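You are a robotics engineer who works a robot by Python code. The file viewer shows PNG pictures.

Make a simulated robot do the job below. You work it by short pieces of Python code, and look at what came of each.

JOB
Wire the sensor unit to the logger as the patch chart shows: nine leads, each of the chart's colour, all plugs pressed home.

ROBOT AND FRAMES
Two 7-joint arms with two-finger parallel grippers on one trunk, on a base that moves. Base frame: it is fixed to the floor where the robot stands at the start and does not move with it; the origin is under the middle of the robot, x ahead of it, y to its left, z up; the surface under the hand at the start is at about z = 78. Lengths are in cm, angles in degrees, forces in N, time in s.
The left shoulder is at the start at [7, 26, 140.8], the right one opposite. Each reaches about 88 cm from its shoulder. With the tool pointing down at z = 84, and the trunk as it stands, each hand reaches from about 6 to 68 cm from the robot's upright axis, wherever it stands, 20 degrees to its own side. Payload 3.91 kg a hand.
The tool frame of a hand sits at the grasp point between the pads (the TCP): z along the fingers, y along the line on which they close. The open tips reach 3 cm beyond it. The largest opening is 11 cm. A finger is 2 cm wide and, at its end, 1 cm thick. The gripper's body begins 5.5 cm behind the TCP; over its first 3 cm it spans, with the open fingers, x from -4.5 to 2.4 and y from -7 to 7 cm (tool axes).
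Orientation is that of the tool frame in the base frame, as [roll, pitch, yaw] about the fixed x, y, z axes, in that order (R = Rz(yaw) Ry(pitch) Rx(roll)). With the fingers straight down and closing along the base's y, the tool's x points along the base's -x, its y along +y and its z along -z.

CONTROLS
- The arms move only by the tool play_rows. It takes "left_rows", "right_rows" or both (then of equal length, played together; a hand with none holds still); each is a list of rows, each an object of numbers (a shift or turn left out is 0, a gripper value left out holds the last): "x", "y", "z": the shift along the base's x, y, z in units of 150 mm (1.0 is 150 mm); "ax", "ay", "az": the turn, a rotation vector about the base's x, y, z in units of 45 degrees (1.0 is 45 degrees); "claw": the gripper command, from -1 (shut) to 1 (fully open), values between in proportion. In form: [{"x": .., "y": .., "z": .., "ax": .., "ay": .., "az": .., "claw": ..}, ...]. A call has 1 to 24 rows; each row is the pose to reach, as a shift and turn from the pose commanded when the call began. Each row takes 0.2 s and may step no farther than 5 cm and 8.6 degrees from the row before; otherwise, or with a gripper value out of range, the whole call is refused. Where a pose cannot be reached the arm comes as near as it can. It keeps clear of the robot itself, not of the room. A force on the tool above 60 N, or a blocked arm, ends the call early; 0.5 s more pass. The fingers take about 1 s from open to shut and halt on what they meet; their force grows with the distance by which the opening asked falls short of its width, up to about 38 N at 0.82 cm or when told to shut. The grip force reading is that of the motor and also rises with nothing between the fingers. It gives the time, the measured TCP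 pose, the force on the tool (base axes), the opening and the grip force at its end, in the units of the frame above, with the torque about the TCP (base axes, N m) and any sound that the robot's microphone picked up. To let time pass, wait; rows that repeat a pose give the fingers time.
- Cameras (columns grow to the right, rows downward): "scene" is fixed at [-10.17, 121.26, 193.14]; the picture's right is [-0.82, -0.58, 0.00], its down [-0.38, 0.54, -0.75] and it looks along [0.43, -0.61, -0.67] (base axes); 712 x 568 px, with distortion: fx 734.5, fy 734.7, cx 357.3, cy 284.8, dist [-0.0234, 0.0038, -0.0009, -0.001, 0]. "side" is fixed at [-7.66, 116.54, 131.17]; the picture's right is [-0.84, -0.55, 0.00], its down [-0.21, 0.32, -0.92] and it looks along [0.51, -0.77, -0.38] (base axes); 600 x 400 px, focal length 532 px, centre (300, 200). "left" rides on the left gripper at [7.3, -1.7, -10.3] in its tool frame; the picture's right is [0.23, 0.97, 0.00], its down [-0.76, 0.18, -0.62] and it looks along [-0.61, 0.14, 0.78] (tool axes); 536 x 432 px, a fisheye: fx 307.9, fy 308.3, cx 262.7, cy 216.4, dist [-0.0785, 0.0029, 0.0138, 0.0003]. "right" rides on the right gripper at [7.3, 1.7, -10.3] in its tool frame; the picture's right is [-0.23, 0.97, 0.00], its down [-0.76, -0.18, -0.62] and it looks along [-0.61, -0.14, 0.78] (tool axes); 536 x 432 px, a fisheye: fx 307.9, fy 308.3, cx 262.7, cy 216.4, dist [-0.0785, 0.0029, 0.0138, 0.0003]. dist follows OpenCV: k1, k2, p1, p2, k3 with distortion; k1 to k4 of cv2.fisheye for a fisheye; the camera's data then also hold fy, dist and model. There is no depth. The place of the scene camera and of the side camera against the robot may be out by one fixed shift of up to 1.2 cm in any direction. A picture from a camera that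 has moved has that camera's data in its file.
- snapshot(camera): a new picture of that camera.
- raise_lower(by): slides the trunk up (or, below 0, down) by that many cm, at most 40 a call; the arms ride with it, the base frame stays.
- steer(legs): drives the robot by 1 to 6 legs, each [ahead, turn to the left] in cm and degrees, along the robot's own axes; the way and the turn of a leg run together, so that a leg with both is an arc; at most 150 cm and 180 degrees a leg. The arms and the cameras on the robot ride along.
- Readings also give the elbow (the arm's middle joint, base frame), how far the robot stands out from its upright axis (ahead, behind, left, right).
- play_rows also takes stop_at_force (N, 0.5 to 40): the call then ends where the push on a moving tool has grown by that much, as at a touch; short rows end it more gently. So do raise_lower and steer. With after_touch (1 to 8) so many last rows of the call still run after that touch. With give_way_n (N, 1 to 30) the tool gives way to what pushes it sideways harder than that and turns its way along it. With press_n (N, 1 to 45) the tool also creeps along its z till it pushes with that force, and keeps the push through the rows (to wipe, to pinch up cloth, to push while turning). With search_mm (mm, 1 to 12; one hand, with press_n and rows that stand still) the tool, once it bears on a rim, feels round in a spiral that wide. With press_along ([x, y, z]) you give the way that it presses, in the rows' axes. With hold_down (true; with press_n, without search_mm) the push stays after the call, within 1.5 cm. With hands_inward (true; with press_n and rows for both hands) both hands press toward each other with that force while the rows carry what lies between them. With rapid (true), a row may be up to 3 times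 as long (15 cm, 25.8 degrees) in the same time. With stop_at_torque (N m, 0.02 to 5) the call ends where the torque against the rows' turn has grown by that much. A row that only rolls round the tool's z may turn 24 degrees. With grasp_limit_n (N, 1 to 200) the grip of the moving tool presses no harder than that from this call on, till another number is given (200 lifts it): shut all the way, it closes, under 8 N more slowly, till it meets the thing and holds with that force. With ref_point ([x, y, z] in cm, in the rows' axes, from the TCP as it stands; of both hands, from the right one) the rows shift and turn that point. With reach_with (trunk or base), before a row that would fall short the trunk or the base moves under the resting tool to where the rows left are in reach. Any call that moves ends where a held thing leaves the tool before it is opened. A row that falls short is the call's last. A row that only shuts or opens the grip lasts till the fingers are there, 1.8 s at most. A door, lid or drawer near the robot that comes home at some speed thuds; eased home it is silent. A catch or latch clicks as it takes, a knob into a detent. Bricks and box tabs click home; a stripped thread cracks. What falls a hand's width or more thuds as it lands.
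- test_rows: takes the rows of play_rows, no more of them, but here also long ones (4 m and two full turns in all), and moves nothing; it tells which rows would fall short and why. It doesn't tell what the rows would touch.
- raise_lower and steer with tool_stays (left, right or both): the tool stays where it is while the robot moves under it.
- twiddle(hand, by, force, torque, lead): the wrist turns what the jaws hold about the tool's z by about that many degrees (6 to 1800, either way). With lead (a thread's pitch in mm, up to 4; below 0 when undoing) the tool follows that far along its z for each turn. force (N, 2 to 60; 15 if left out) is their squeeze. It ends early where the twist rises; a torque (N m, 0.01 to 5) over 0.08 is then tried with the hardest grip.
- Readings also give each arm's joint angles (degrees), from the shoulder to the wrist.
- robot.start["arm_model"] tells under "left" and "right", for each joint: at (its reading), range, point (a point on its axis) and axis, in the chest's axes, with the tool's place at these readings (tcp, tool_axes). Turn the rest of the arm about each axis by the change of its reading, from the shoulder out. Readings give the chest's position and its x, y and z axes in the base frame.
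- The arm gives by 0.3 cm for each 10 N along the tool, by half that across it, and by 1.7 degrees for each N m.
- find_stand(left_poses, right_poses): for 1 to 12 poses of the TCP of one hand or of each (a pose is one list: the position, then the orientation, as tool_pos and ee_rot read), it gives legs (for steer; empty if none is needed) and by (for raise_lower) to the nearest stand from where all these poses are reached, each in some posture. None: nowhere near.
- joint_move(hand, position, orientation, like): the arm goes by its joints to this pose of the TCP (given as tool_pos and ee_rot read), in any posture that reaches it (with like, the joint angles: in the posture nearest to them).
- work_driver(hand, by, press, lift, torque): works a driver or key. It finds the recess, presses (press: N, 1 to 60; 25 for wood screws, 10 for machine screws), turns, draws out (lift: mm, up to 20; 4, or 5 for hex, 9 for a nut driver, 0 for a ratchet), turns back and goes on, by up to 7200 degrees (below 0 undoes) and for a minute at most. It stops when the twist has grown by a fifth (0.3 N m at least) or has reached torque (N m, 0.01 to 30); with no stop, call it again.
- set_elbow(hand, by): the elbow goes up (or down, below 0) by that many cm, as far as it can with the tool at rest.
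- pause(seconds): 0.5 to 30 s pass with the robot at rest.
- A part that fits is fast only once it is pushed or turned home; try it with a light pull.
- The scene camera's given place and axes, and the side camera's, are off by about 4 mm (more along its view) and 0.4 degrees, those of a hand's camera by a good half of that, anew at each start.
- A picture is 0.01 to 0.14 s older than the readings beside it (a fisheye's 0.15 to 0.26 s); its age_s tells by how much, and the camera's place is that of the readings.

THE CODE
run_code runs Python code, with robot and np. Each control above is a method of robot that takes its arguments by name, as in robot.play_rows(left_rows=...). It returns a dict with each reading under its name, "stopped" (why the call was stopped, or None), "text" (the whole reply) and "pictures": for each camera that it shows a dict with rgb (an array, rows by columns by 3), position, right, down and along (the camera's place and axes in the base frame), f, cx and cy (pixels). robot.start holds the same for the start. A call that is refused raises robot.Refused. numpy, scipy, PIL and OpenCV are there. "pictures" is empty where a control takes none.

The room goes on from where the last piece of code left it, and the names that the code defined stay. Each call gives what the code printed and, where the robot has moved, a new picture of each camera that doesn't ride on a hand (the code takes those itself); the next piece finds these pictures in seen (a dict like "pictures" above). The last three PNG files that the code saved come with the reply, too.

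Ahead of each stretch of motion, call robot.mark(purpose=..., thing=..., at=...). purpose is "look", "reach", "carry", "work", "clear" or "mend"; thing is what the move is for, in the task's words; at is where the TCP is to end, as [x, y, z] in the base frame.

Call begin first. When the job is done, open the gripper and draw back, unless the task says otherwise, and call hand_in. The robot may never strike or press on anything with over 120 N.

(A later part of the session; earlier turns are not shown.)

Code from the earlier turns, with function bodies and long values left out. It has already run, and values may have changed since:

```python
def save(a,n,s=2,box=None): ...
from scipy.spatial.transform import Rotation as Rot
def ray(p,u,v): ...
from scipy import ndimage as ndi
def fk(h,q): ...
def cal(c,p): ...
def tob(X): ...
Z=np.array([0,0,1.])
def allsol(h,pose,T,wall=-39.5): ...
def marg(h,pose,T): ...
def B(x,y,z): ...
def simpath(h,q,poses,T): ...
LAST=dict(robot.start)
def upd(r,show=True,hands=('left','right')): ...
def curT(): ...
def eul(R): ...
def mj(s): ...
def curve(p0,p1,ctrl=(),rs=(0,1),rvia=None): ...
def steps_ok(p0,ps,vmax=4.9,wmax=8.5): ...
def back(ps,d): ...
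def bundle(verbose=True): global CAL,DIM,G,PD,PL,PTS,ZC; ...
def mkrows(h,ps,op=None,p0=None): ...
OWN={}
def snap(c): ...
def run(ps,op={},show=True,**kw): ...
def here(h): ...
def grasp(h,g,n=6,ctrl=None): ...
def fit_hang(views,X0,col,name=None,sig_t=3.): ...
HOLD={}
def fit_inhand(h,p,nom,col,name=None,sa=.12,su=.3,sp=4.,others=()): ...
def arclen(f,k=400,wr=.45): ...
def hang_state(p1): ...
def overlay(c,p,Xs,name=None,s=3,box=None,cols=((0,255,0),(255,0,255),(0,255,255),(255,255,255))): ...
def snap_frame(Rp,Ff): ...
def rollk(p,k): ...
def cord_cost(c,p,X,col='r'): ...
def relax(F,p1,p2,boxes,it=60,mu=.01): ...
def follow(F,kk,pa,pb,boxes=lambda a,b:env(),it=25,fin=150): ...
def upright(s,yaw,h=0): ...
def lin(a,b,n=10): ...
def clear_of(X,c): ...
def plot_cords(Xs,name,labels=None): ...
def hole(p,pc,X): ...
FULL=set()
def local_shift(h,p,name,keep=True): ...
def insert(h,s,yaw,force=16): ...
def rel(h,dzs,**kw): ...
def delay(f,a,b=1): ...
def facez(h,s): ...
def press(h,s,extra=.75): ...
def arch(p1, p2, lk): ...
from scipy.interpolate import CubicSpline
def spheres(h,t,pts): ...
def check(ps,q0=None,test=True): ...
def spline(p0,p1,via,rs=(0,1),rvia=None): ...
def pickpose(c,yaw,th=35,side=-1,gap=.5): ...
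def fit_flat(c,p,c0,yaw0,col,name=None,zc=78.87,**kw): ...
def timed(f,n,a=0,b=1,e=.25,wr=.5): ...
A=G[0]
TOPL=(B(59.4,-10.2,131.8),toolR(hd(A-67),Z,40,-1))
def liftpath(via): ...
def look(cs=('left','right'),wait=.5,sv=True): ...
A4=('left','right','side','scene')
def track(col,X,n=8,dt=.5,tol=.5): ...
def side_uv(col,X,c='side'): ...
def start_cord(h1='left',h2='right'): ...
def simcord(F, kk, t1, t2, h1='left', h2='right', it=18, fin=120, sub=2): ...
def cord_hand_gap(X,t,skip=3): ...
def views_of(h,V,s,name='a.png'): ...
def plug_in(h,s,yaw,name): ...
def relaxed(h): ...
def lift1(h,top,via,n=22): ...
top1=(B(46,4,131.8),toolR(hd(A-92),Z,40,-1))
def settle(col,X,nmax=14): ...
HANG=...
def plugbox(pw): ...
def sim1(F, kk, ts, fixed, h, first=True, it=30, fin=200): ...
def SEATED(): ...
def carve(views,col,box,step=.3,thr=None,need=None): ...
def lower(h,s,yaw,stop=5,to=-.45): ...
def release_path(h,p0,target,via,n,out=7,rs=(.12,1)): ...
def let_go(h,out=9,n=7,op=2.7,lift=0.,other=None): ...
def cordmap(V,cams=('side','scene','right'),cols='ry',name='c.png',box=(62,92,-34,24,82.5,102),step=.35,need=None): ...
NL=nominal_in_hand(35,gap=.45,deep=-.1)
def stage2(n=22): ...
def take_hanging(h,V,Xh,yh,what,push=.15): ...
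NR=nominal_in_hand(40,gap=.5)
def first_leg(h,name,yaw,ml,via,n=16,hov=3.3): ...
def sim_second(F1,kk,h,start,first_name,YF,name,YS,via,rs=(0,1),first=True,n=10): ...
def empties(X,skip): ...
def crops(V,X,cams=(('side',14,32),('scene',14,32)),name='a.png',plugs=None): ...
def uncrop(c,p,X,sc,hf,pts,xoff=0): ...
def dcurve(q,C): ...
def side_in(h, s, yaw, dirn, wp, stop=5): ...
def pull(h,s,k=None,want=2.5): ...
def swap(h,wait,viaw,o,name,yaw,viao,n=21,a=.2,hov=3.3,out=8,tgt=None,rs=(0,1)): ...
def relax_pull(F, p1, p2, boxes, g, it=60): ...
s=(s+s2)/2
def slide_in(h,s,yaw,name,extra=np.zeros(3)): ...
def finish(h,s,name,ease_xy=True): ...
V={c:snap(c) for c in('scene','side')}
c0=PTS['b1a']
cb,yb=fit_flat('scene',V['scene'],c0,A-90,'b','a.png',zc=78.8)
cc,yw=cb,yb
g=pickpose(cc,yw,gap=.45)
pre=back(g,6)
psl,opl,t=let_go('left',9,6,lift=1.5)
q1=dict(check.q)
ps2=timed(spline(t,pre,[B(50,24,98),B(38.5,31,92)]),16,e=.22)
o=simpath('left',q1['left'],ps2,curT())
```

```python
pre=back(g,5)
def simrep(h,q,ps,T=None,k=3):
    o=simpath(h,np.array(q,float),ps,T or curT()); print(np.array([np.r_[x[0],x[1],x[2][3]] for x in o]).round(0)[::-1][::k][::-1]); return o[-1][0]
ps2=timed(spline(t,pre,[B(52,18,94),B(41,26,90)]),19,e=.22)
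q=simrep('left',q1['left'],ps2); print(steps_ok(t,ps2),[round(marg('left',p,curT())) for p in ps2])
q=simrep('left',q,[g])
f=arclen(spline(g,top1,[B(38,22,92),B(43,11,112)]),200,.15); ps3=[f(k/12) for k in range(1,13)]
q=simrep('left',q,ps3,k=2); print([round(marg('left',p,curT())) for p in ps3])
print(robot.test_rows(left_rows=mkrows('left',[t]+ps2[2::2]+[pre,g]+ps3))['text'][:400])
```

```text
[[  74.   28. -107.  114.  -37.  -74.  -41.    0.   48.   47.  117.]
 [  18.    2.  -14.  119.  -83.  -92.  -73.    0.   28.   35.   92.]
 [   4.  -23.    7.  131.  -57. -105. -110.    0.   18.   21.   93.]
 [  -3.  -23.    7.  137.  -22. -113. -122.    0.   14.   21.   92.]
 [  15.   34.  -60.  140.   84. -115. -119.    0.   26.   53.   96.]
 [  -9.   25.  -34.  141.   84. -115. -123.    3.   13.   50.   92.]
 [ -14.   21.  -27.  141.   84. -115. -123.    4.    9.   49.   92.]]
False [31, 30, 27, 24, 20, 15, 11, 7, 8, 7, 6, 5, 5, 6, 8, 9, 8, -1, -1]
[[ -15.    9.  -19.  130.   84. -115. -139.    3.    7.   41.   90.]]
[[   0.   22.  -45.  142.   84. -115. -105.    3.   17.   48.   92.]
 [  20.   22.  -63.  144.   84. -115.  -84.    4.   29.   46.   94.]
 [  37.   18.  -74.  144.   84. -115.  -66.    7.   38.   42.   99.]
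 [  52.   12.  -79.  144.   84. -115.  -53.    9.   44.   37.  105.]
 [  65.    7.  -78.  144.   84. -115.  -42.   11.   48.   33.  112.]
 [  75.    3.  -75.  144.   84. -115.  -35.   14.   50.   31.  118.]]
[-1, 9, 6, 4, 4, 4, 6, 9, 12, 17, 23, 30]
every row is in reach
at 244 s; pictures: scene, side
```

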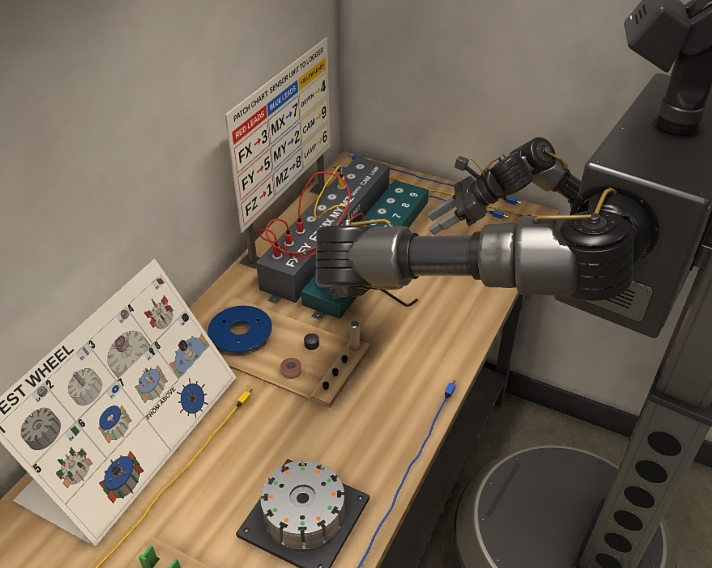

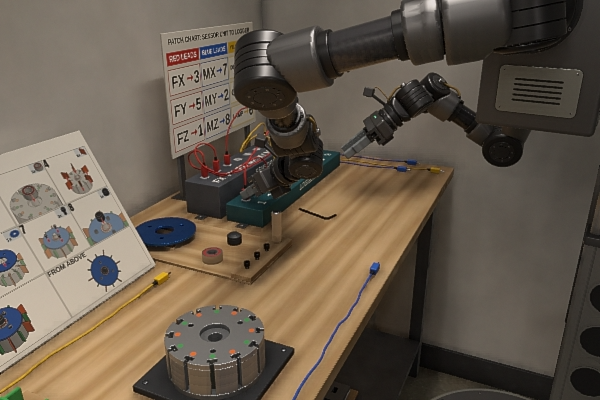

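```python
for via,rs in(([B(55,16,99),B(44,22,93)],(0,.7)),([B(56,14,101),B(45,18,94),B(38,27,89)],(0,.65))):
    ps2=timed(spline(t,pre,via,rs=rs),21,e=.2,wr=.6)
    q=simrep('left',q1['left'],ps2); print(steps_ok(t,ps2),[round(marg('left',p,curT())) for p in ps2])
    q=simrep('left',q,[g]); q=simrep('left',q,ps3,k=3)
o=allsol('left',g,curT()); print(o[np.argsort(-o[:,7])][:4].round(0))
print(tob(t[0]),tob(curT()[0]))
```

```text
[[  33.   16.  -37.  115.  -84.  -86.  -54.    0.   37.   42.   98.]
 [  15.  -23.    4.  124.  -62. -108. -109.    0.   24.   20.   94.]
 [  11.  -23.    1.  129.  -33. -115. -111.    1.   22.   20.   94.]
 [   4.  -20.   -2.  132.   -7. -115. -108.    3.   18.   22.   92.]
 [  21.   27.  -61.  139.   84. -115. -100.    4.   29.   49.   95.]
 [  -5.   23.  -37.  141.   84. -115. -112.    4.   15.   49.   92.]
 [ -14.   21.  -27.  141.   84. -115. -123.    4.    9.   49.   92.]]
False [31, 30, 27, 23, 17, 19, 17, 17, 16, 15, 12, 13, -1, -1, -1, 12, -1, -1, -1, -1, -1]
[[ -15.    9.  -19.  130.   84. -115. -139.    3.    7.   41.   90.]]
[[  10.   24.  -55.  144.   84. -115.  -93.    3.   23.   48.   93.]
 [  37.   18.  -74.  144.   84. -115.  -66.    7.   38.   42.   99.]
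 [  59.    9.  -79.  144.   84. -115.  -47.   10.   47.   35.  108.]
 [  75.    3.  -75.  144.   84. -115.  -35.   14.   50.   31.  118.]]
[[  32.   13.  -33.  115.  -84.  -86.  -57.    0.   36.   40.   97.]
 [  19.  -23.    1.  121.  -59. -111. -106.    0.   27.   20.   95.]
 [  19.   -6.  -23.  125.   -0. -115. -109.    2.   28.   29.   93.]
 [   8.  -17.  -10.  128.   -0. -115. -101.    3.   20.   24.   92.]
 [  -2.  -23.   -1.  132.   11. -115. -102.    4.   14.   21.   93.]
 [  -4.   25.  -39.  143.   84. -115. -109.    4.   15.   50.   92.]
 [ -14.   21.  -27.  141.   84. -115. -123.    4.    9.   49.   92.]]
False [31, 30, 27, 22, 19, 20, 22, 21, 21, 20, 19, 18, 17, 15, 14, 13, 11, 10, -1, -1, -1]
[[ -15.    9.  -19.  130.   84. -115. -139.    3.    7.   41.   90.]]
[[  10.   24.  -55.  144.   84. -115.  -93.    3.   23.   48.   93.]
 [  37.   18.  -74.  144.   84. -115.  -66.    7.   38.   42.   99.]
 [  59.    9.  -79.  144.   84. -115.  -47.   10.   47.   35.  108.]
 [  75.    3.  -75.  144.   84. -115.  -35.   14.   50.   31.  118.]]
[[   9.   56.  -47.  126.  -52.  -23.   39.   18.   23.   65.  105.   36.   46.  101.]
 [  28.   62.  -75.  126.  -36.  -22.   40.   18.   28.   66.  110.   36.   46.  101.]
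 [  49.   62. -105.  127.  -22.  -21.   42.   17.   32.   66.  113.   36.   46.  101.]
 [  66.   57. -131.  127.   -8.  -21.   44.   16.   37.   64.  117.   36.   46.  102.]]
[61.15 17.37 92.27] [  4.23  10.64 127.41]
at 244 s; pictures: none, as the robot has not moved
```

```python
def fkw(h,q,T=None):
    T=T or curT(); p,R,pts,_=fk(h,np.array(q,float)); return T[1]@p+T[0],T[1]@R
def jpath(h,p0,q0,p1,q1_,bump=np.zeros(3),T=None):
    # blend of two postures, corrected to end exactly at the two poses
    a,b=fkw(h,q0,T),fkw(h,q1_,T)
    e0=(p0[0]-a[0],Rot.from_matrix(p0[1]@a[1].T).as_rotvec()); e1=(p1[0]-b[0],Rot.from_matrix(p1[1]@b[1].T).as_rotvec())
    def f(s):
        p,R=fkw(h,np.array(q0)*(1-s)+np.array(q1_)*s,T)
        return p+e0[0]*(1-s)+e1[0]*s+bump*4*s*(1-s),Rot.from_rotvec(e0[1]*(1-s)+e1[1]*s).as_matrix()@R
    return f
qg=np.array([52,62,-108,127,-21,-21,42.]); 
qpre=simpath('left',qg,[g,pre],curT())[-1][0]; print(qpre)
f=jpath('left',t,q1['left'],pre,qpre,Z*3)
ps2=timed(f,19,e=.2,wr=.6); print(np.array([np.r_[tob(p[0]),eul(p[1])] for p in ps2]).round(0)[::2]); print(steps_ok(t,ps2)); q=simrep('left',q1['left'],ps2)
```

```text
[  56.36   68.89 -107.56  132.26  -25.09  -18.38   44.29]
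[[ 61.  17.  92. 179. -54.  -3.]
 [ 60.  19.  91. 169. -49.   9.]
 [ 57.  22.  90. 157. -37.  25.]
 [ 53.  24.  88. 151. -23.  36.]
 [ 50.  26.  87. 150.  -9.  46.]
 [ 46.  28.  86. 152.   5.  56.]
 [ 42.  30.  86. 157.  17.  67.]
 [ 38.  31.  86. 166.  28.  81.]
 [ 35.  32.  85. 177.  34.  96.]
 [ 34.  32.  85. 180.  35. 100.]]
False
[[  74.   28. -108.  114.  -36.  -73.  -41.    0.   49.   47.  117.]
 [  66.   35.  -96.  118.  -45.  -67.  -28.    0.   46.   52.  114.]
 [  61.   43.  -91.  123.  -50.  -56.   -7.    0.   42.   56.  113.]
 [  57.   51.  -89.  127.  -48.  -45.   10.    0.   39.   61.  113.]
 [  52.   60.  -89.  131.  -42.  -34.   25.    0.   34.   65.  114.]
 [  46.   67.  -89.  132.  -35.  -23.   39.    0.   30.   68.  115.]
 [  43.   70.  -90.  132.  -32.  -18.   44.    0.   29.   69.  116.]]
at 244 s; pictures: none, as the robot has not moved
```

```python
def mixpath(h,p0,q0,p1,q1_,via,T=None):
    fj=jpath(h,p0,q0,p1,q1_,T=T); fs=spline(p0,p1,via); return lambda s:(fs(s)[0],fj(s)[1])
ps2=timed(mixpath('left',t,q1['left'],pre,qpre,[B(53,19,95.5),B(42,27,91.5)]),21,e=.2,wr=.8)
print(np.array([np.r_[tob(p[0]),eul(p[1])] for p in ps2]).round(0)[::2]); print(steps_ok(t,ps2)); q=simrep('left',q1['left'],ps2)
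q=simrep('left',q,[g]); q=simrep('left',q,ps3,k=2)
```

```text
[[ 61.  17.  92. 179. -54.  -3.]
 [ 59.  18.  93. 171. -50.   6.]
 [ 56.  18.  95. 159. -40.  21.]
 [ 52.  19.  96. 153. -27.  33.]
 [ 49.  21.  95. 150. -15.  42.]
 [ 46.  24.  94. 150.  -2.  51.]
 [ 43.  26.  92. 153.  10.  60.]
 [ 40.  29.  90. 159.  20.  71.]
 [ 37.  31.  88. 168.  29.  84.]
 [ 35.  32.  86. 178.  34.  97.]
 [ 34.  32.  85. 180.  35. 100.]]
True
[[  62.   29.  -85.  117.  -63.  -74.  -29.    0.   46.   48.  111.]
 [  79.   24. -101.  128.  -84.  -58.   31.    0.   50.   45.  120.]
 [  78.   33.  -97.  137.  -79.  -49.   45.    0.   48.   50.  120.]
 [  69.   47.  -92.  141.  -65.  -43.   45.    0.   43.   58.  117.]
 [  58.   60.  -89.  139.  -49.  -34.   41.    0.   36.   65.  116.]
 [  47.   68.  -90.  134.  -36.  -23.   43.    0.   30.   68.  116.]
 [  44.   70.  -91.  132.  -32.  -18.   44.    0.   29.   69.  116.]]
[[ 40.  62. -92. 126. -28. -22.  41.   0.  30.  66. 112.]]
[[ 54.  56. -90. 135. -43. -25.  63.   0.  36.  63. 113.]
 [ 69.  47. -87. 141. -54. -21.  87.   0.  43.  58. 118.]
 [ 84.  38. -84. 141. -59. -12. 104.   0.  48.  53. 124.]
 [ 96.  32. -79. 136. -61.  -1. 113.   0.  49.  49. 131.]
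 [106.  27. -74. 126. -62.  11. 116.   0.  49.  47. 138.]
 [115.  22. -71. 113. -64.  22. 114.   0.  47.  44. 143.]]
at 244 s; pictures: none, as the robot has not moved
```

```python
psl,opl,t=let_go('left',9,6,lift=1.5)
robot.mark(purpose='clear',thing='red lead plug in logger socket 1',at=t[0].tolist())
r=run({'left':psl},{'left':opl})
ps={'left':timed(mixpath('left',here('left'),LAST['left_joint angles'],pre,qpre,[B(53,19,95),B(42,27,91)]),21,e=.2,wr=.8)}
if check(ps):
    robot.mark(purpose='reach',thing='blue lead (MY to 2), first plug',at=g[0].tolist())
    r=run(ps,{'left':3.2})
    V=look(A4); cc,yw=fit_flat('left',V['left'],cc,yw,'b','a.png',zc=78.8,openr=.06)
```

```text
t 246.4 stopped None chest [  4.2   10.68 127.42]
  left posB [61.07 17.33 92.34] rot [-179.7, -54.1, -4.1] F [0.6, -0.3, -0.6] open 2.69 gf 0.0 q [  73.   28. -106.  113.  -38.  -74.  -42.] elbB [ 48.  47. 116.]
  extra {"left joints allow a turn about the tool's z of": [180.0, -320.0]}
sim left 21 q [ 44.  70. -91. 132. -32. -18.  44.] err 0.0 marg 0 elb [ 29.  69. 116.] wall 57 chart 28 low 87
arm gap 16.7 at row 2
test: every row is in reach steps True
t 251.2 stopped None chest [  4.18  10.81 127.52]
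  left posB [34.49 32.1  85.39] rot [-179.8, 35.0, 100.0] F [-0.7, 0.6, 0.6] open 3.16 gf 0.0 q [  52.   69. -102.  132.  -28.  -18.   45.] elbB [ 30.  68. 117.]
  extra {"left joints allow a turn about the tool's z of": [210.0, -120.0]}
flat [34.47 27.63 78.8 ] yawB -88.3 res 0.29
at 252 s; pictures: scene, side, l.png, r.png, a.png
```

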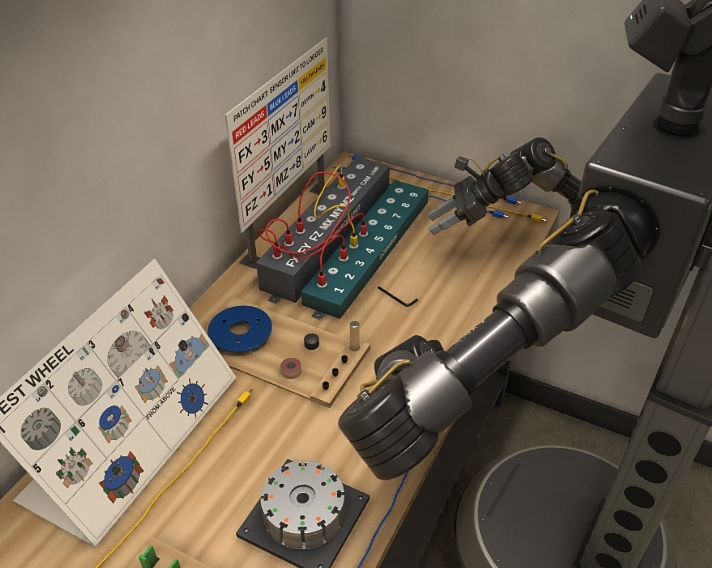

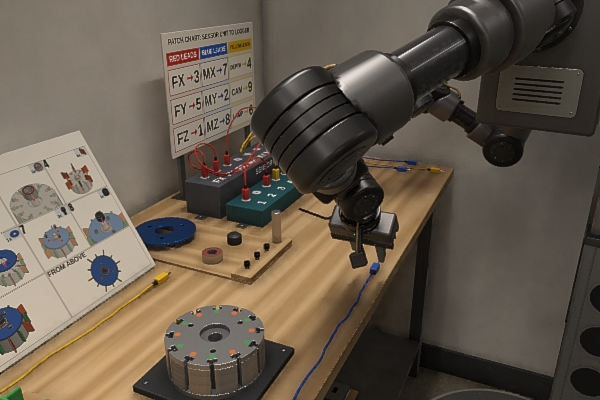

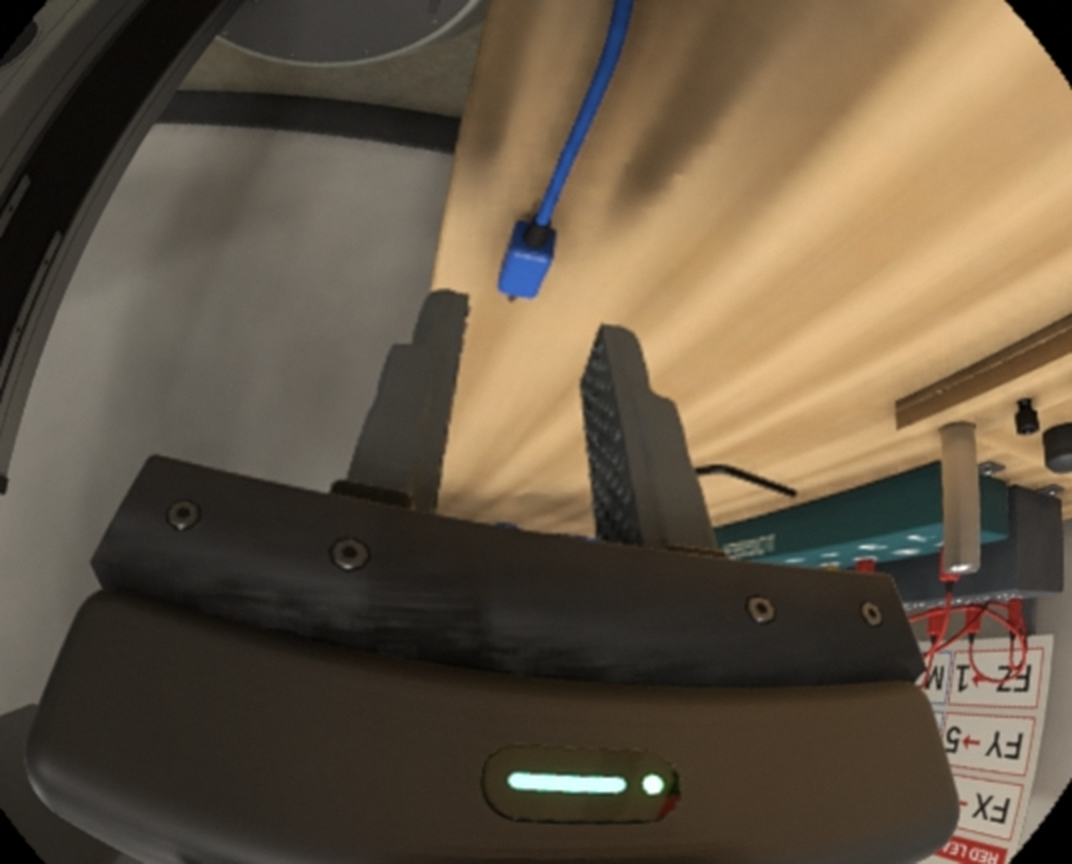

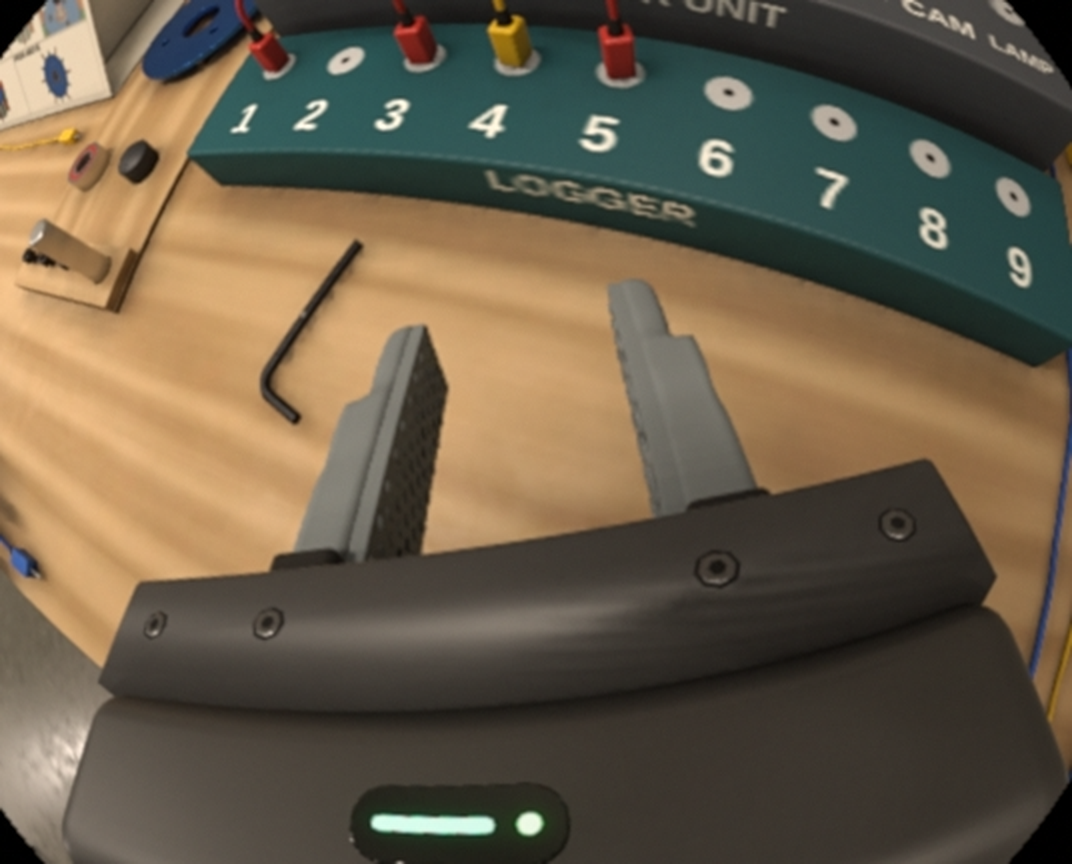

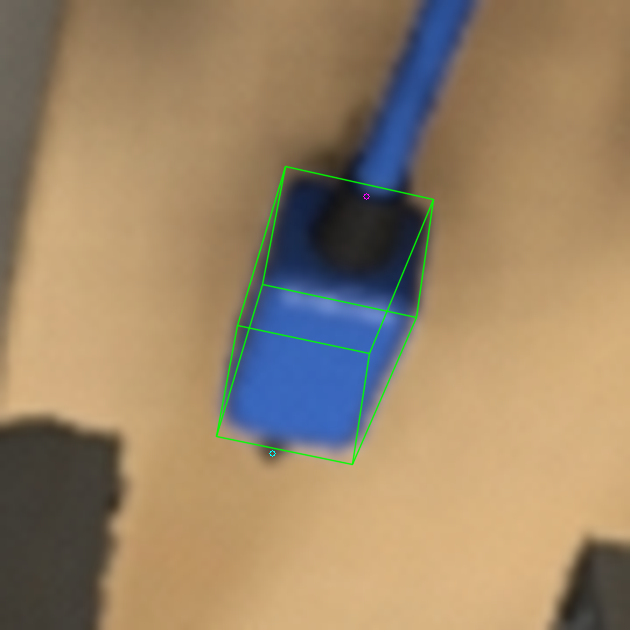

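```python
g=pickpose(cc,yw,gap=.45)
robot.mark(purpose='reach',thing='blue lead (MY to 2), first plug',at=g[0].tolist())
r=grasp('left',g,5); HOLD['left']=NL
if 1.1<r['left_opening']<1.45 if 'left_opening' in r else True:
    ps=lift1('left',(B(46,6,131.8),top1[1]),[B(38.5,22.5,92),B(43.5,12,112)],24)
    if check(ps):
        robot.mark(purpose='carry',thing='blue lead (MY to 2)',at=TOPL[0].tolist())
        r=run(ps)
print([k for k in r if 'open' in k])
```

```text
t 253.5 stopped None chest [  4.17  10.8  127.52]
  left posB [34.37 29.15 81.2 ] rot [-179.8, 35.0, 100.0] F [-1.2, -0.2, 0.5] open 1.3 gf 37.5 q [  47.   62. -102.  126.  -23.  -22.   42.] elbB [ 32.  66. 113.]
  extra {'left_mean force': [-0.15, 0.0, 0.09], 'right_mean force': [0.15, -0.04, -0.06], "left joints allow a turn about the tool's z of": [210.0, -130.0]}
sim left 24 q [119.  26. -77. 115. -58.  24. 115.] err 0.0 marg 4 elb [ 46.  46. 145.] wall 49 chart 37 low 83
arm gap 17.1 at row 12
test: every row is in reach steps True
t 258.5 stopped None chest [  4.24  10.78 127.68]
  left posB [ 46.05   5.94 131.76] rot [-179.9, 39.8, 96.7] F [-1.1, -0.1, 0.0] open 1.3 gf 37.8 q [119.  26. -78. 116. -57.  24. 116.] elbB [ 46.  47. 145.]
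  extra {"left joints allow a turn about the tool's z of": [290.0, -60.0]}
['left_opening', 'right_opening']
at 259 s; pictures: scene, side
```

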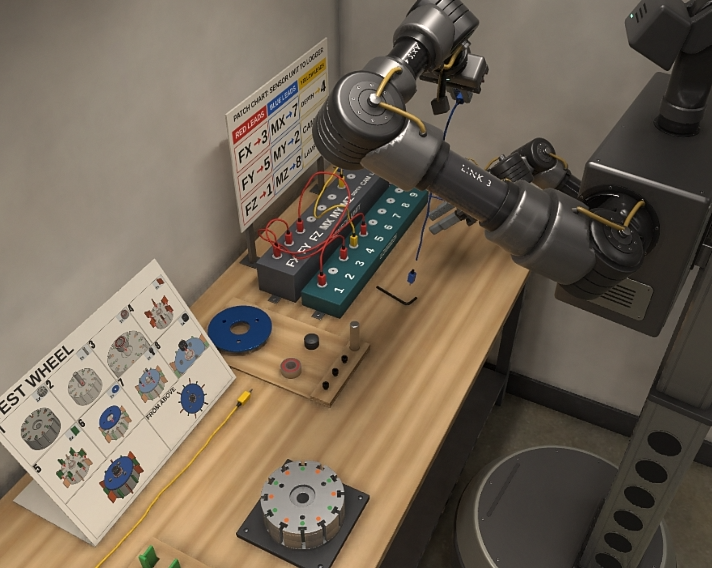

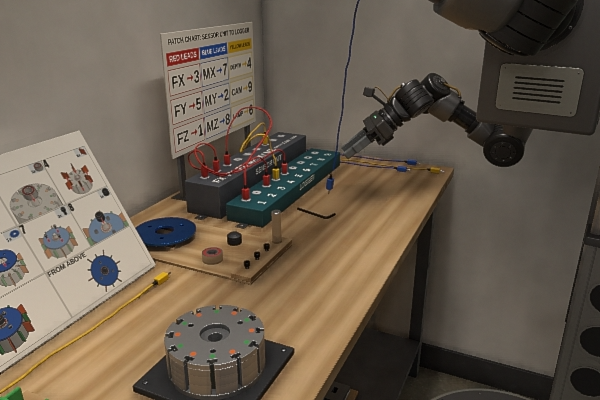

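```python
f=curve(here('left'),TOPL,[B(57,0,131.8)]); ps={'left':[f(mj(k/18)) for k in range(1,19)]}
if check(ps):
    r=run(ps)
    settle('b',HANG)
    V=look(A4,wait=0)
    Xh,yh,tl=fit_hang([('right',V['right']),('side',V['side']),('scene',V['scene'])],HANG,'b','a.png')
```

```text
sim left 18 q [120.  -2. -89.  73. -59.  15. 118.] err 0.0 marg 21 elb [ 46.  28. 147.] wall 33 chart 27 low 131
arm gap 23.7 at row 11
test: every row is in reach steps True
t 266.5 stopped None chest [  4.22  10.75 127.65]
  left posB [ 59.34 -10.22 131.74] rot [179.7, 40.3, 120.9] F [-0.2, -0.6, -1.1] open 1.26 gf 37.8 q [120.  -2. -89.  73. -59.  14. 118.] elbB [ 46.  28. 147.]
  extra {"left joints allow a turn about the tool's z of": [330.0, -70.0]}
267.2 [ 0.8 -1.6] 268.6 [3. 0.] 269.9 [ 1.2 -3.2] 270.9 [ 0.8 -3.2] 271.8 [ 0.9 -3.2] 
hang [57.11 -5.36 86.92] yawB 23.0 tilt [2.97 0.09] off [ 0.    0.   -0.15 -0.35 -0.03  0.17] cost 11.9
at 272 s; pictures: scene, side, l.png, r.png, a.png
```

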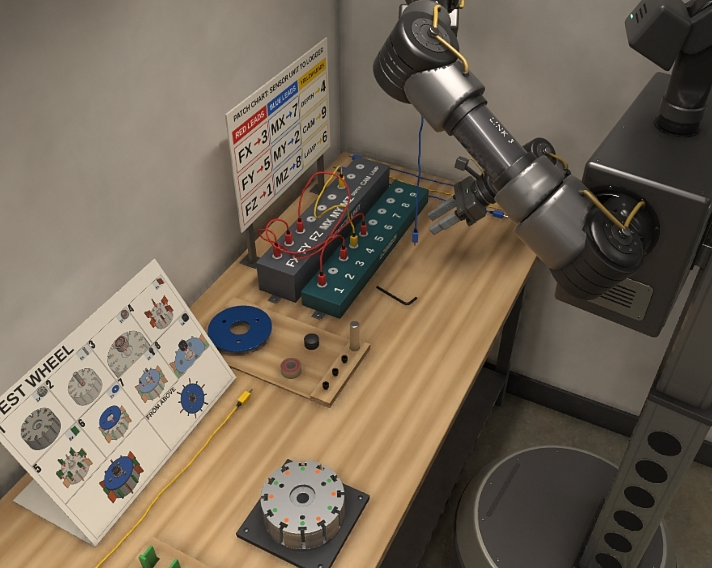

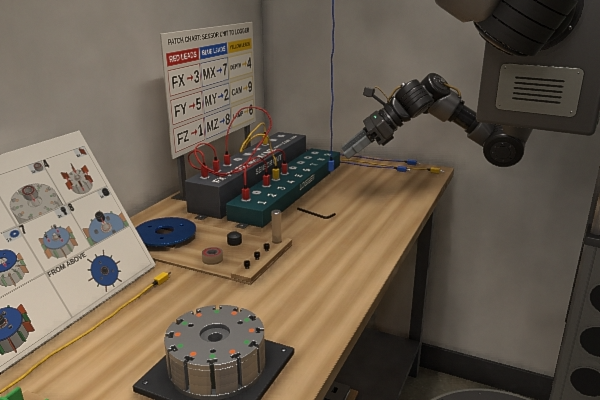

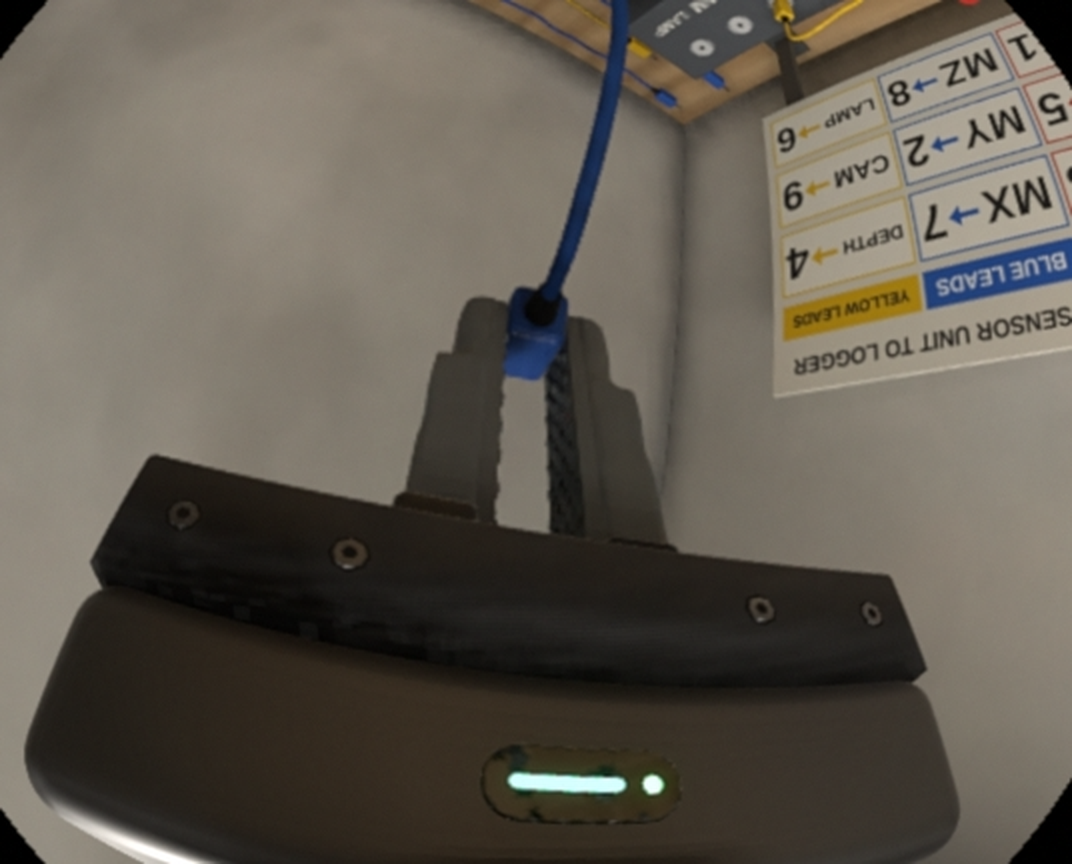

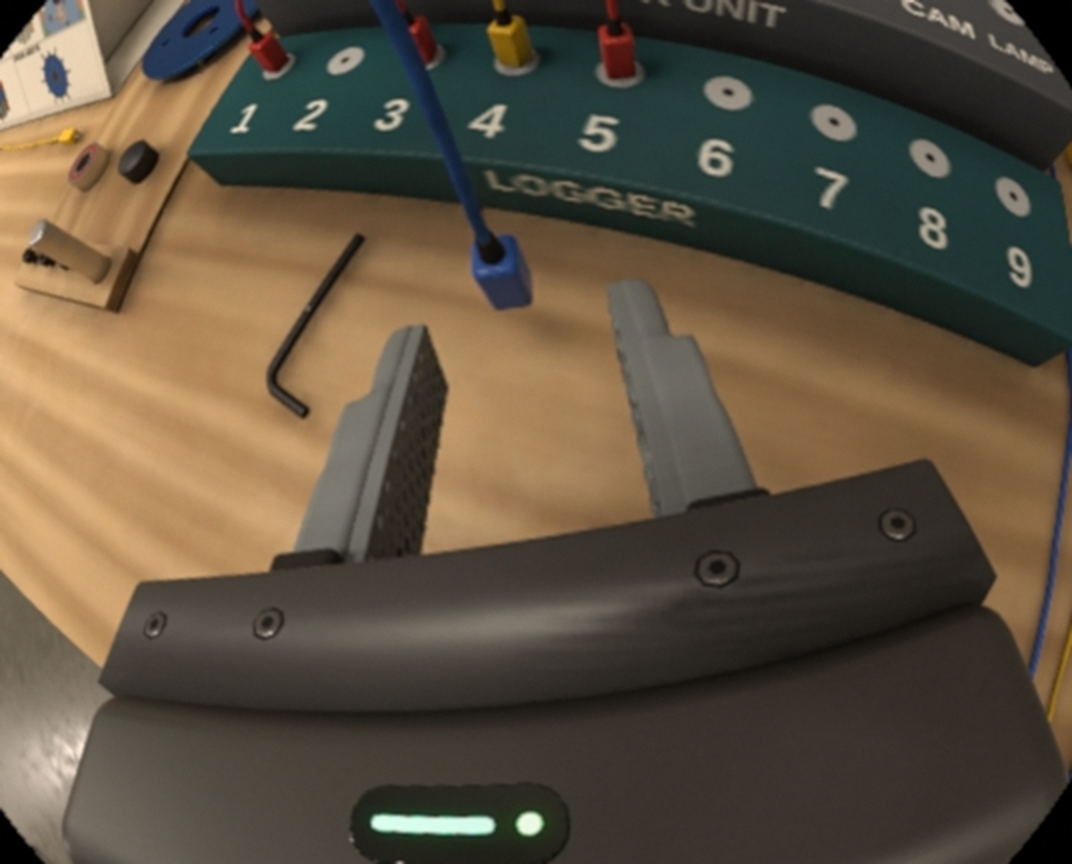

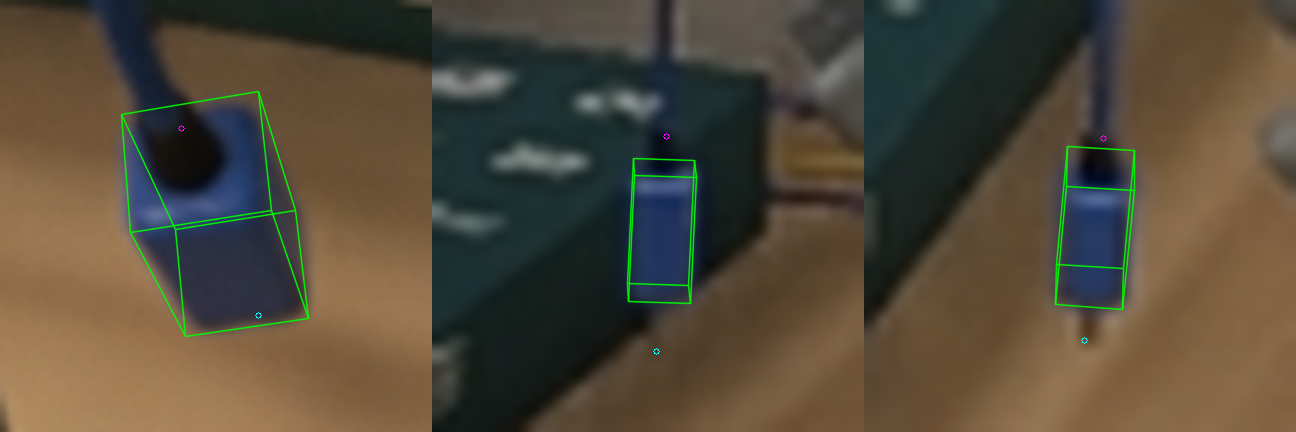

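```python
r=take_hanging('right',V,Xh,24.+A,'blue lead (MY to 2), second plug',push=.05)
V=look(A4,wait=0)
HOLD['right']=fit_inhand('right',V['right'],NR,'b','a.png',sp=1.)
save(V['scene']['rgb'],'sc.png',6,(240,140,440,320)); save(V['side']['rgb'],'sd.png',6,(170,80,360,240))
```

```text
t 274.0 stopped None chest [  4.24  10.78 127.65]
  right posB [55.27 -6.16 88.71] rot [-180.0, -50.2, 32.4] F [0.4, 0.5, -0.2] open 1.29 gf 38.0 q [   8.   10.  -13.  113.  -45.  -60. -142.] elbB [ 16. -22.  91.]
  extra {'left_mean force': [0.22, 0.11, -0.38], 'right_mean force': [-0.06, 0.1, -0.24], "right joints allow a turn about the tool's z of": [70.0, -70.0]}
inhand right da,du,pitch [0.06 0.02 1.15] res px [ 0.1  0.1 -0.2  0.2  0.1  0.   0.2 -0. ] [-1, -1, -1, -1, 1, 1, 1, 1]
at 274 s; pictures: scene, side, a.png, sc.png, sd.png
```

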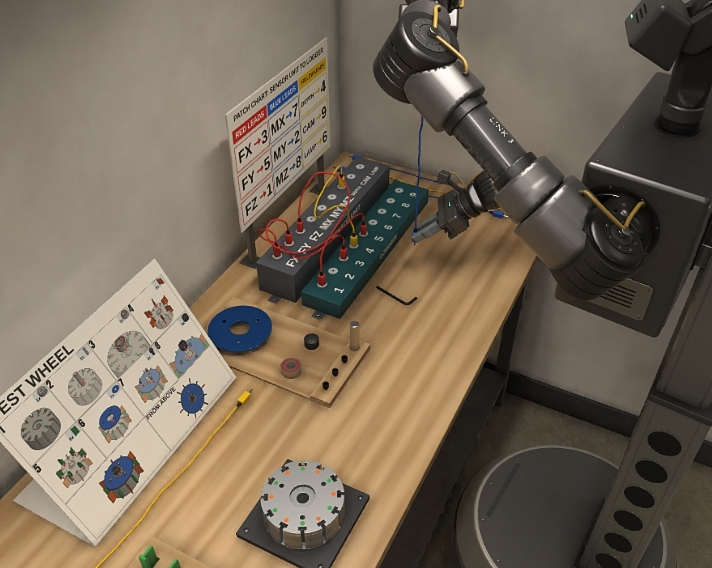

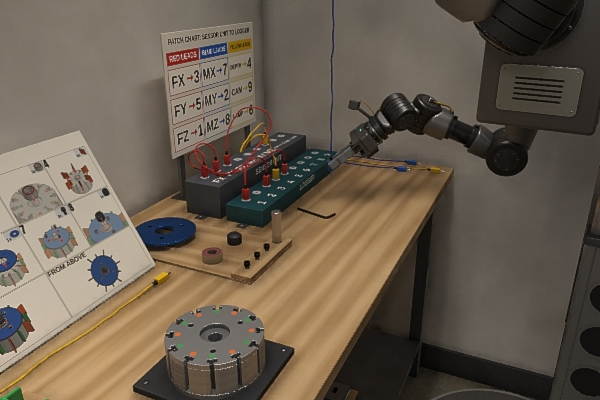

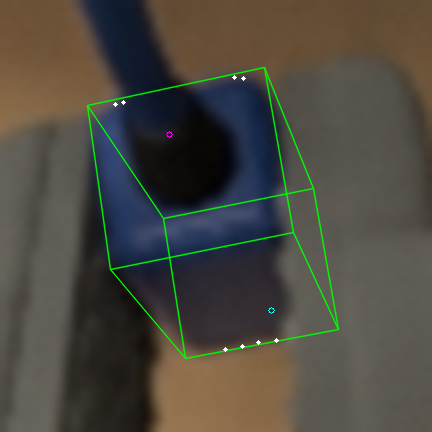

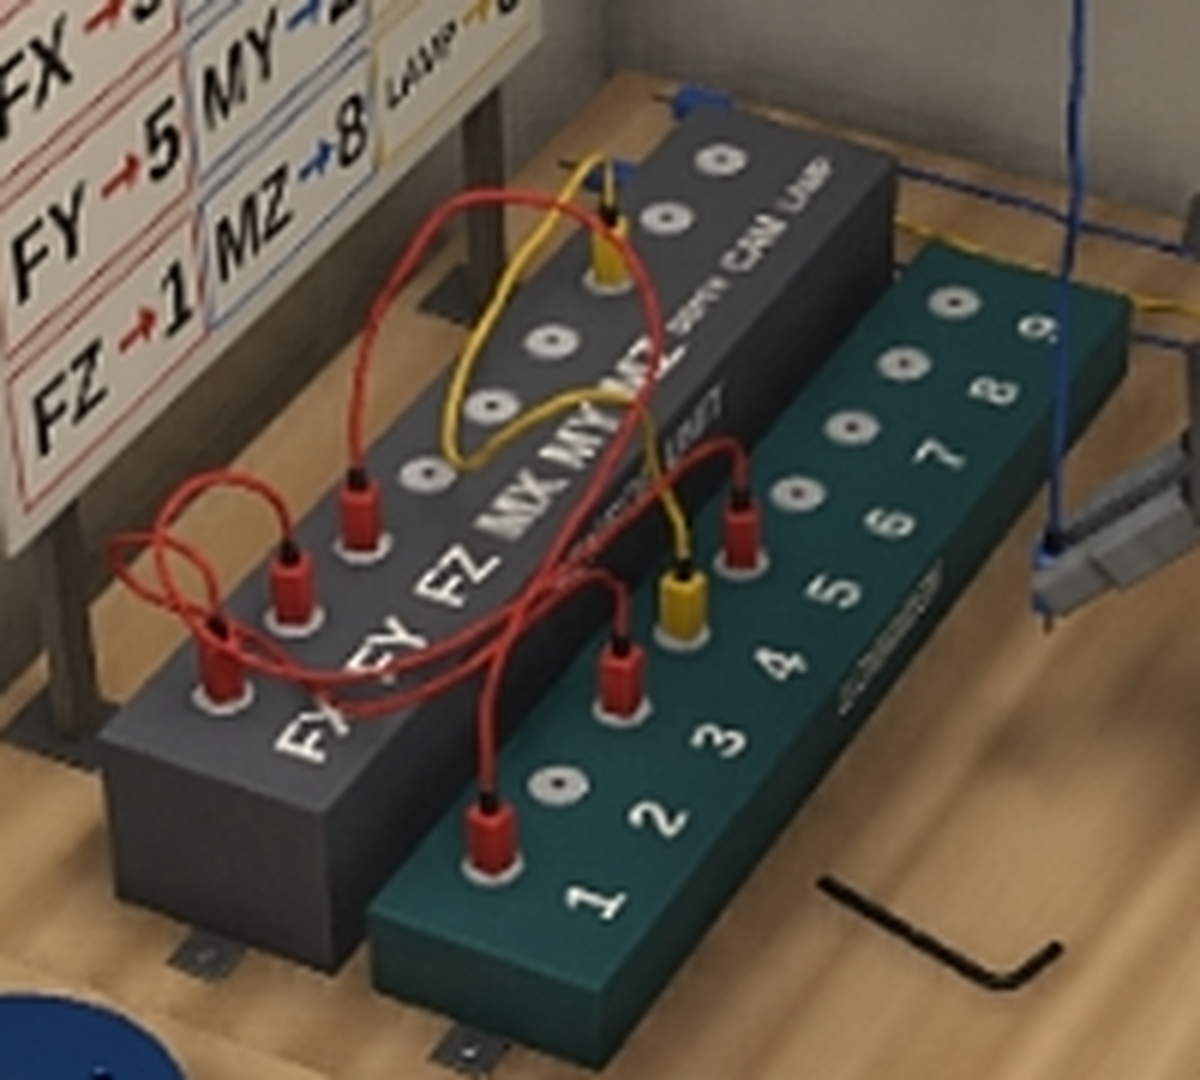

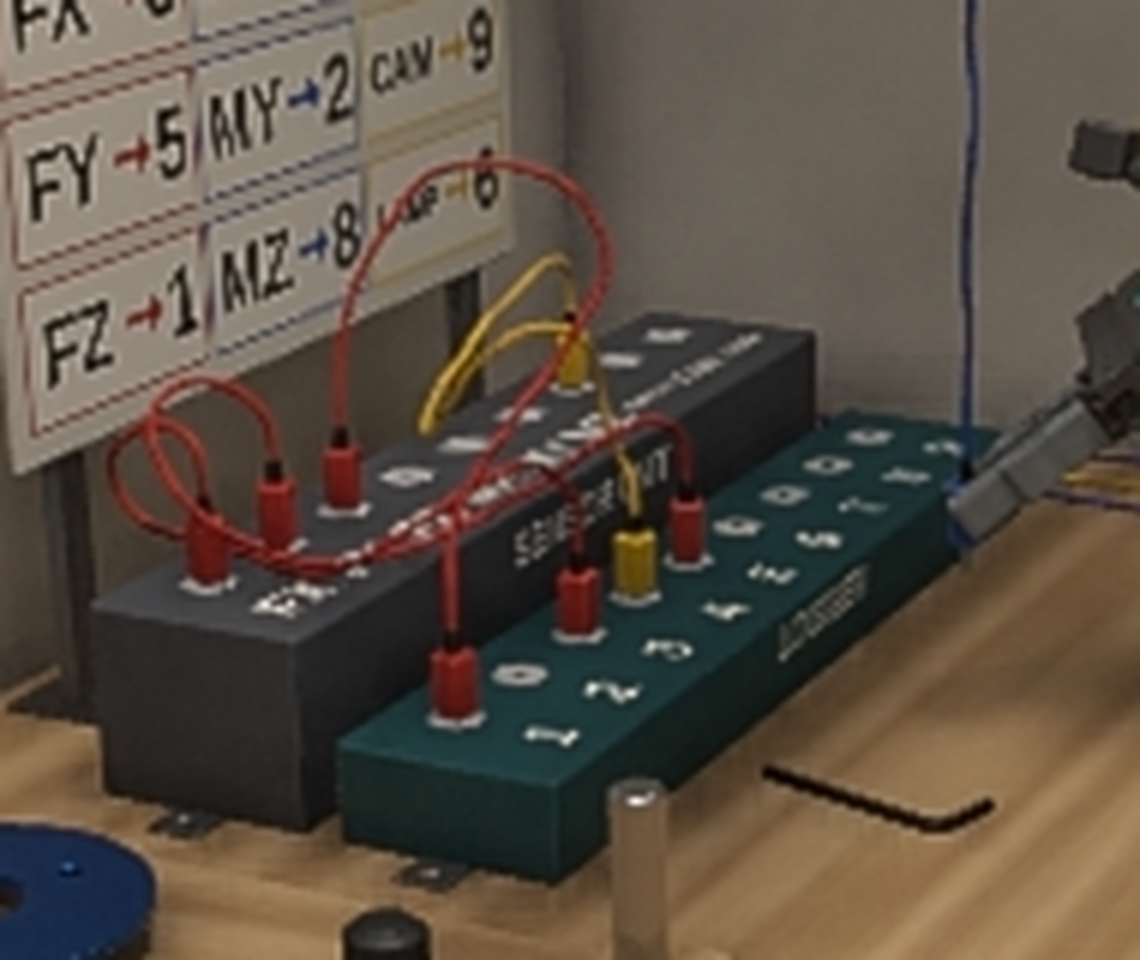

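```python
def dens(C,n):
    C=np.array(C,float); d=np.r_[0,np.cumsum(np.linalg.norm(np.diff(C,axis=0),axis=1))]; return CubicSpline(d,C)(np.linspace(0,d[-1],n))
def stereo(V,Cs,Cd,os=(240,140),od=(170,80),sc=6,n=120,cams=('scene','side')):
    a=(dens(Cs,n)+.5)/sc-.5+os; b=(dens(Cd,n)+.5)/sc-.5+od; pa,pb=cal(cams[0],V[cams[0]]),cal(cams[1],V[cams[1]])
    ra=[ray(pa,*q) for q in a]; rb=[ray(pb,*q) for q in b]; oa,ob=ra[0][0],rb[0][0]; Da=np.array([r[1] for r in ra]); Db=np.array([r[1] for r in rb])
    N=np.cross(Da[:,None],Db[None]); D=np.abs(N@(ob-oa))/np.linalg.norm(N,axis=2)
    C=np.full((n+1,n+1),1e9); C[0,0]=0
    for i in range(n):
        for j in range(n): C[i+1,j+1]=D[i,j]**2+min(C[i,j],C[i,j+1]+.01,C[i+1,j]+.01)
    i=j=n; out=[]
    while i>0 and j>0:
        t=np.linalg.lstsq(np.c_[Da[i-1],-Db[j-1]],ob-oa,rcond=None)[0]; out.append((oa+Da[i-1]*t[0]+ob+Db[j-1]*t[1])/2)
        k=np.argmin([C[i-1,j-1],C[i-1,j]+.01,C[i,j-1]+.01]); i,j=[(i-1,j-1),(i-1,j),(i,j-1)][k]
    X=ndi.gaussian_filter1d(np.array(out[::-1]),2,axis=0,mode='nearest'); return dens(X[::4],27)
Yc=stereo(V,[(683,560),(672,510),(652,450),(635,403),(590,396),(530,420),(490,452),(465,466),(449,440),(460,370),(500,295),(555,212),(590,162),(606,160),(610,205)],[(634,515),(625,460),(605,400),(588,345),(545,326),(490,345),(450,395),(432,428),(424,420),(440,380),(490,315),(535,268),(558,258),(568,275),(570,315)])
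Rc=stereo(V,[(488,790),(488,710),(505,640),(560,555),(620,445),(655,350),(635,255),(560,205),(470,198),(410,250),(365,350),(356,470)],[(452,630),(452,540),(470,480),(520,410),(575,335),(605,260),(575,190),(500,162),(430,178),(375,240),(345,320),(340,425)])
print(tob(Yc).round(1).tolist()); print(tob(Rc).round(1).tolist()); plot_cords([Rc,Yc],'c.png')
```

```text
[[70.5, 0.1, 86.7], [70.1, 0.9, 88.1], [70.9, 0.4, 89.6], [71.7, 0.0, 91.0], [71.9, 0.2, 92.7], [72.3, 0.9, 94.2], [73.0, 2.2, 95.1], [74.0, 3.5, 95.2], [75.1, 4.6, 94.5], [76.2, 5.0, 93.3], [77.1, 4.2, 92.0], [78.1, 3.2, 90.9], [79.2, 2.2, 90.1], [80.3, 1.0, 89.9], [81.3, -0.5, 89.9], [81.8, -2.1, 90.1], [82.3, -3.7, 90.2], [82.5, -5.4, 90.6], [82.4, -7.0, 91.2], [82.0, -8.2, 92.3], [81.7, -9.7, 93.1], [82.1, -11.4, 93.2], [82.4, -13.1, 93.2], [82.3, -14.8, 93.1], [82.6, -16.3, 92.3], [82.9, -17.6, 91.0], [82.4, -16.5, 90.4]]
[[70.7, 15.4, 86.6], [70.5, 15.7, 88.2], [70.9, 14.7, 89.5], [71.2, 13.6, 90.7], [71.2, 12.5, 91.8], [70.9, 11.3, 92.9], [70.5, 10.0, 93.8], [70.2, 8.6, 94.7], [70.3, 7.0, 95.2], [70.2, 5.6, 95.9], [70.3, 4.1, 96.7], [70.3, 2.9, 97.8], [70.9, 1.4, 98.2], [71.7, 0.1, 98.4], [72.6, -0.5, 99.6], [73.8, -0.5, 100.7], [75.4, -0.4, 101.2], [77.0, -0.4, 101.3], [78.6, -0.3, 101.0], [80.0, 0.4, 100.4], [81.0, 1.2, 99.4], [81.7, 2.0, 98.1], [82.0, 3.0, 96.8], [82.1, 3.8, 95.5], [82.4, 4.2, 93.9], [82.4, 4.6, 92.3], [82.2, 5.0, 90.7]]
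at 274 s; pictures: c.png
```

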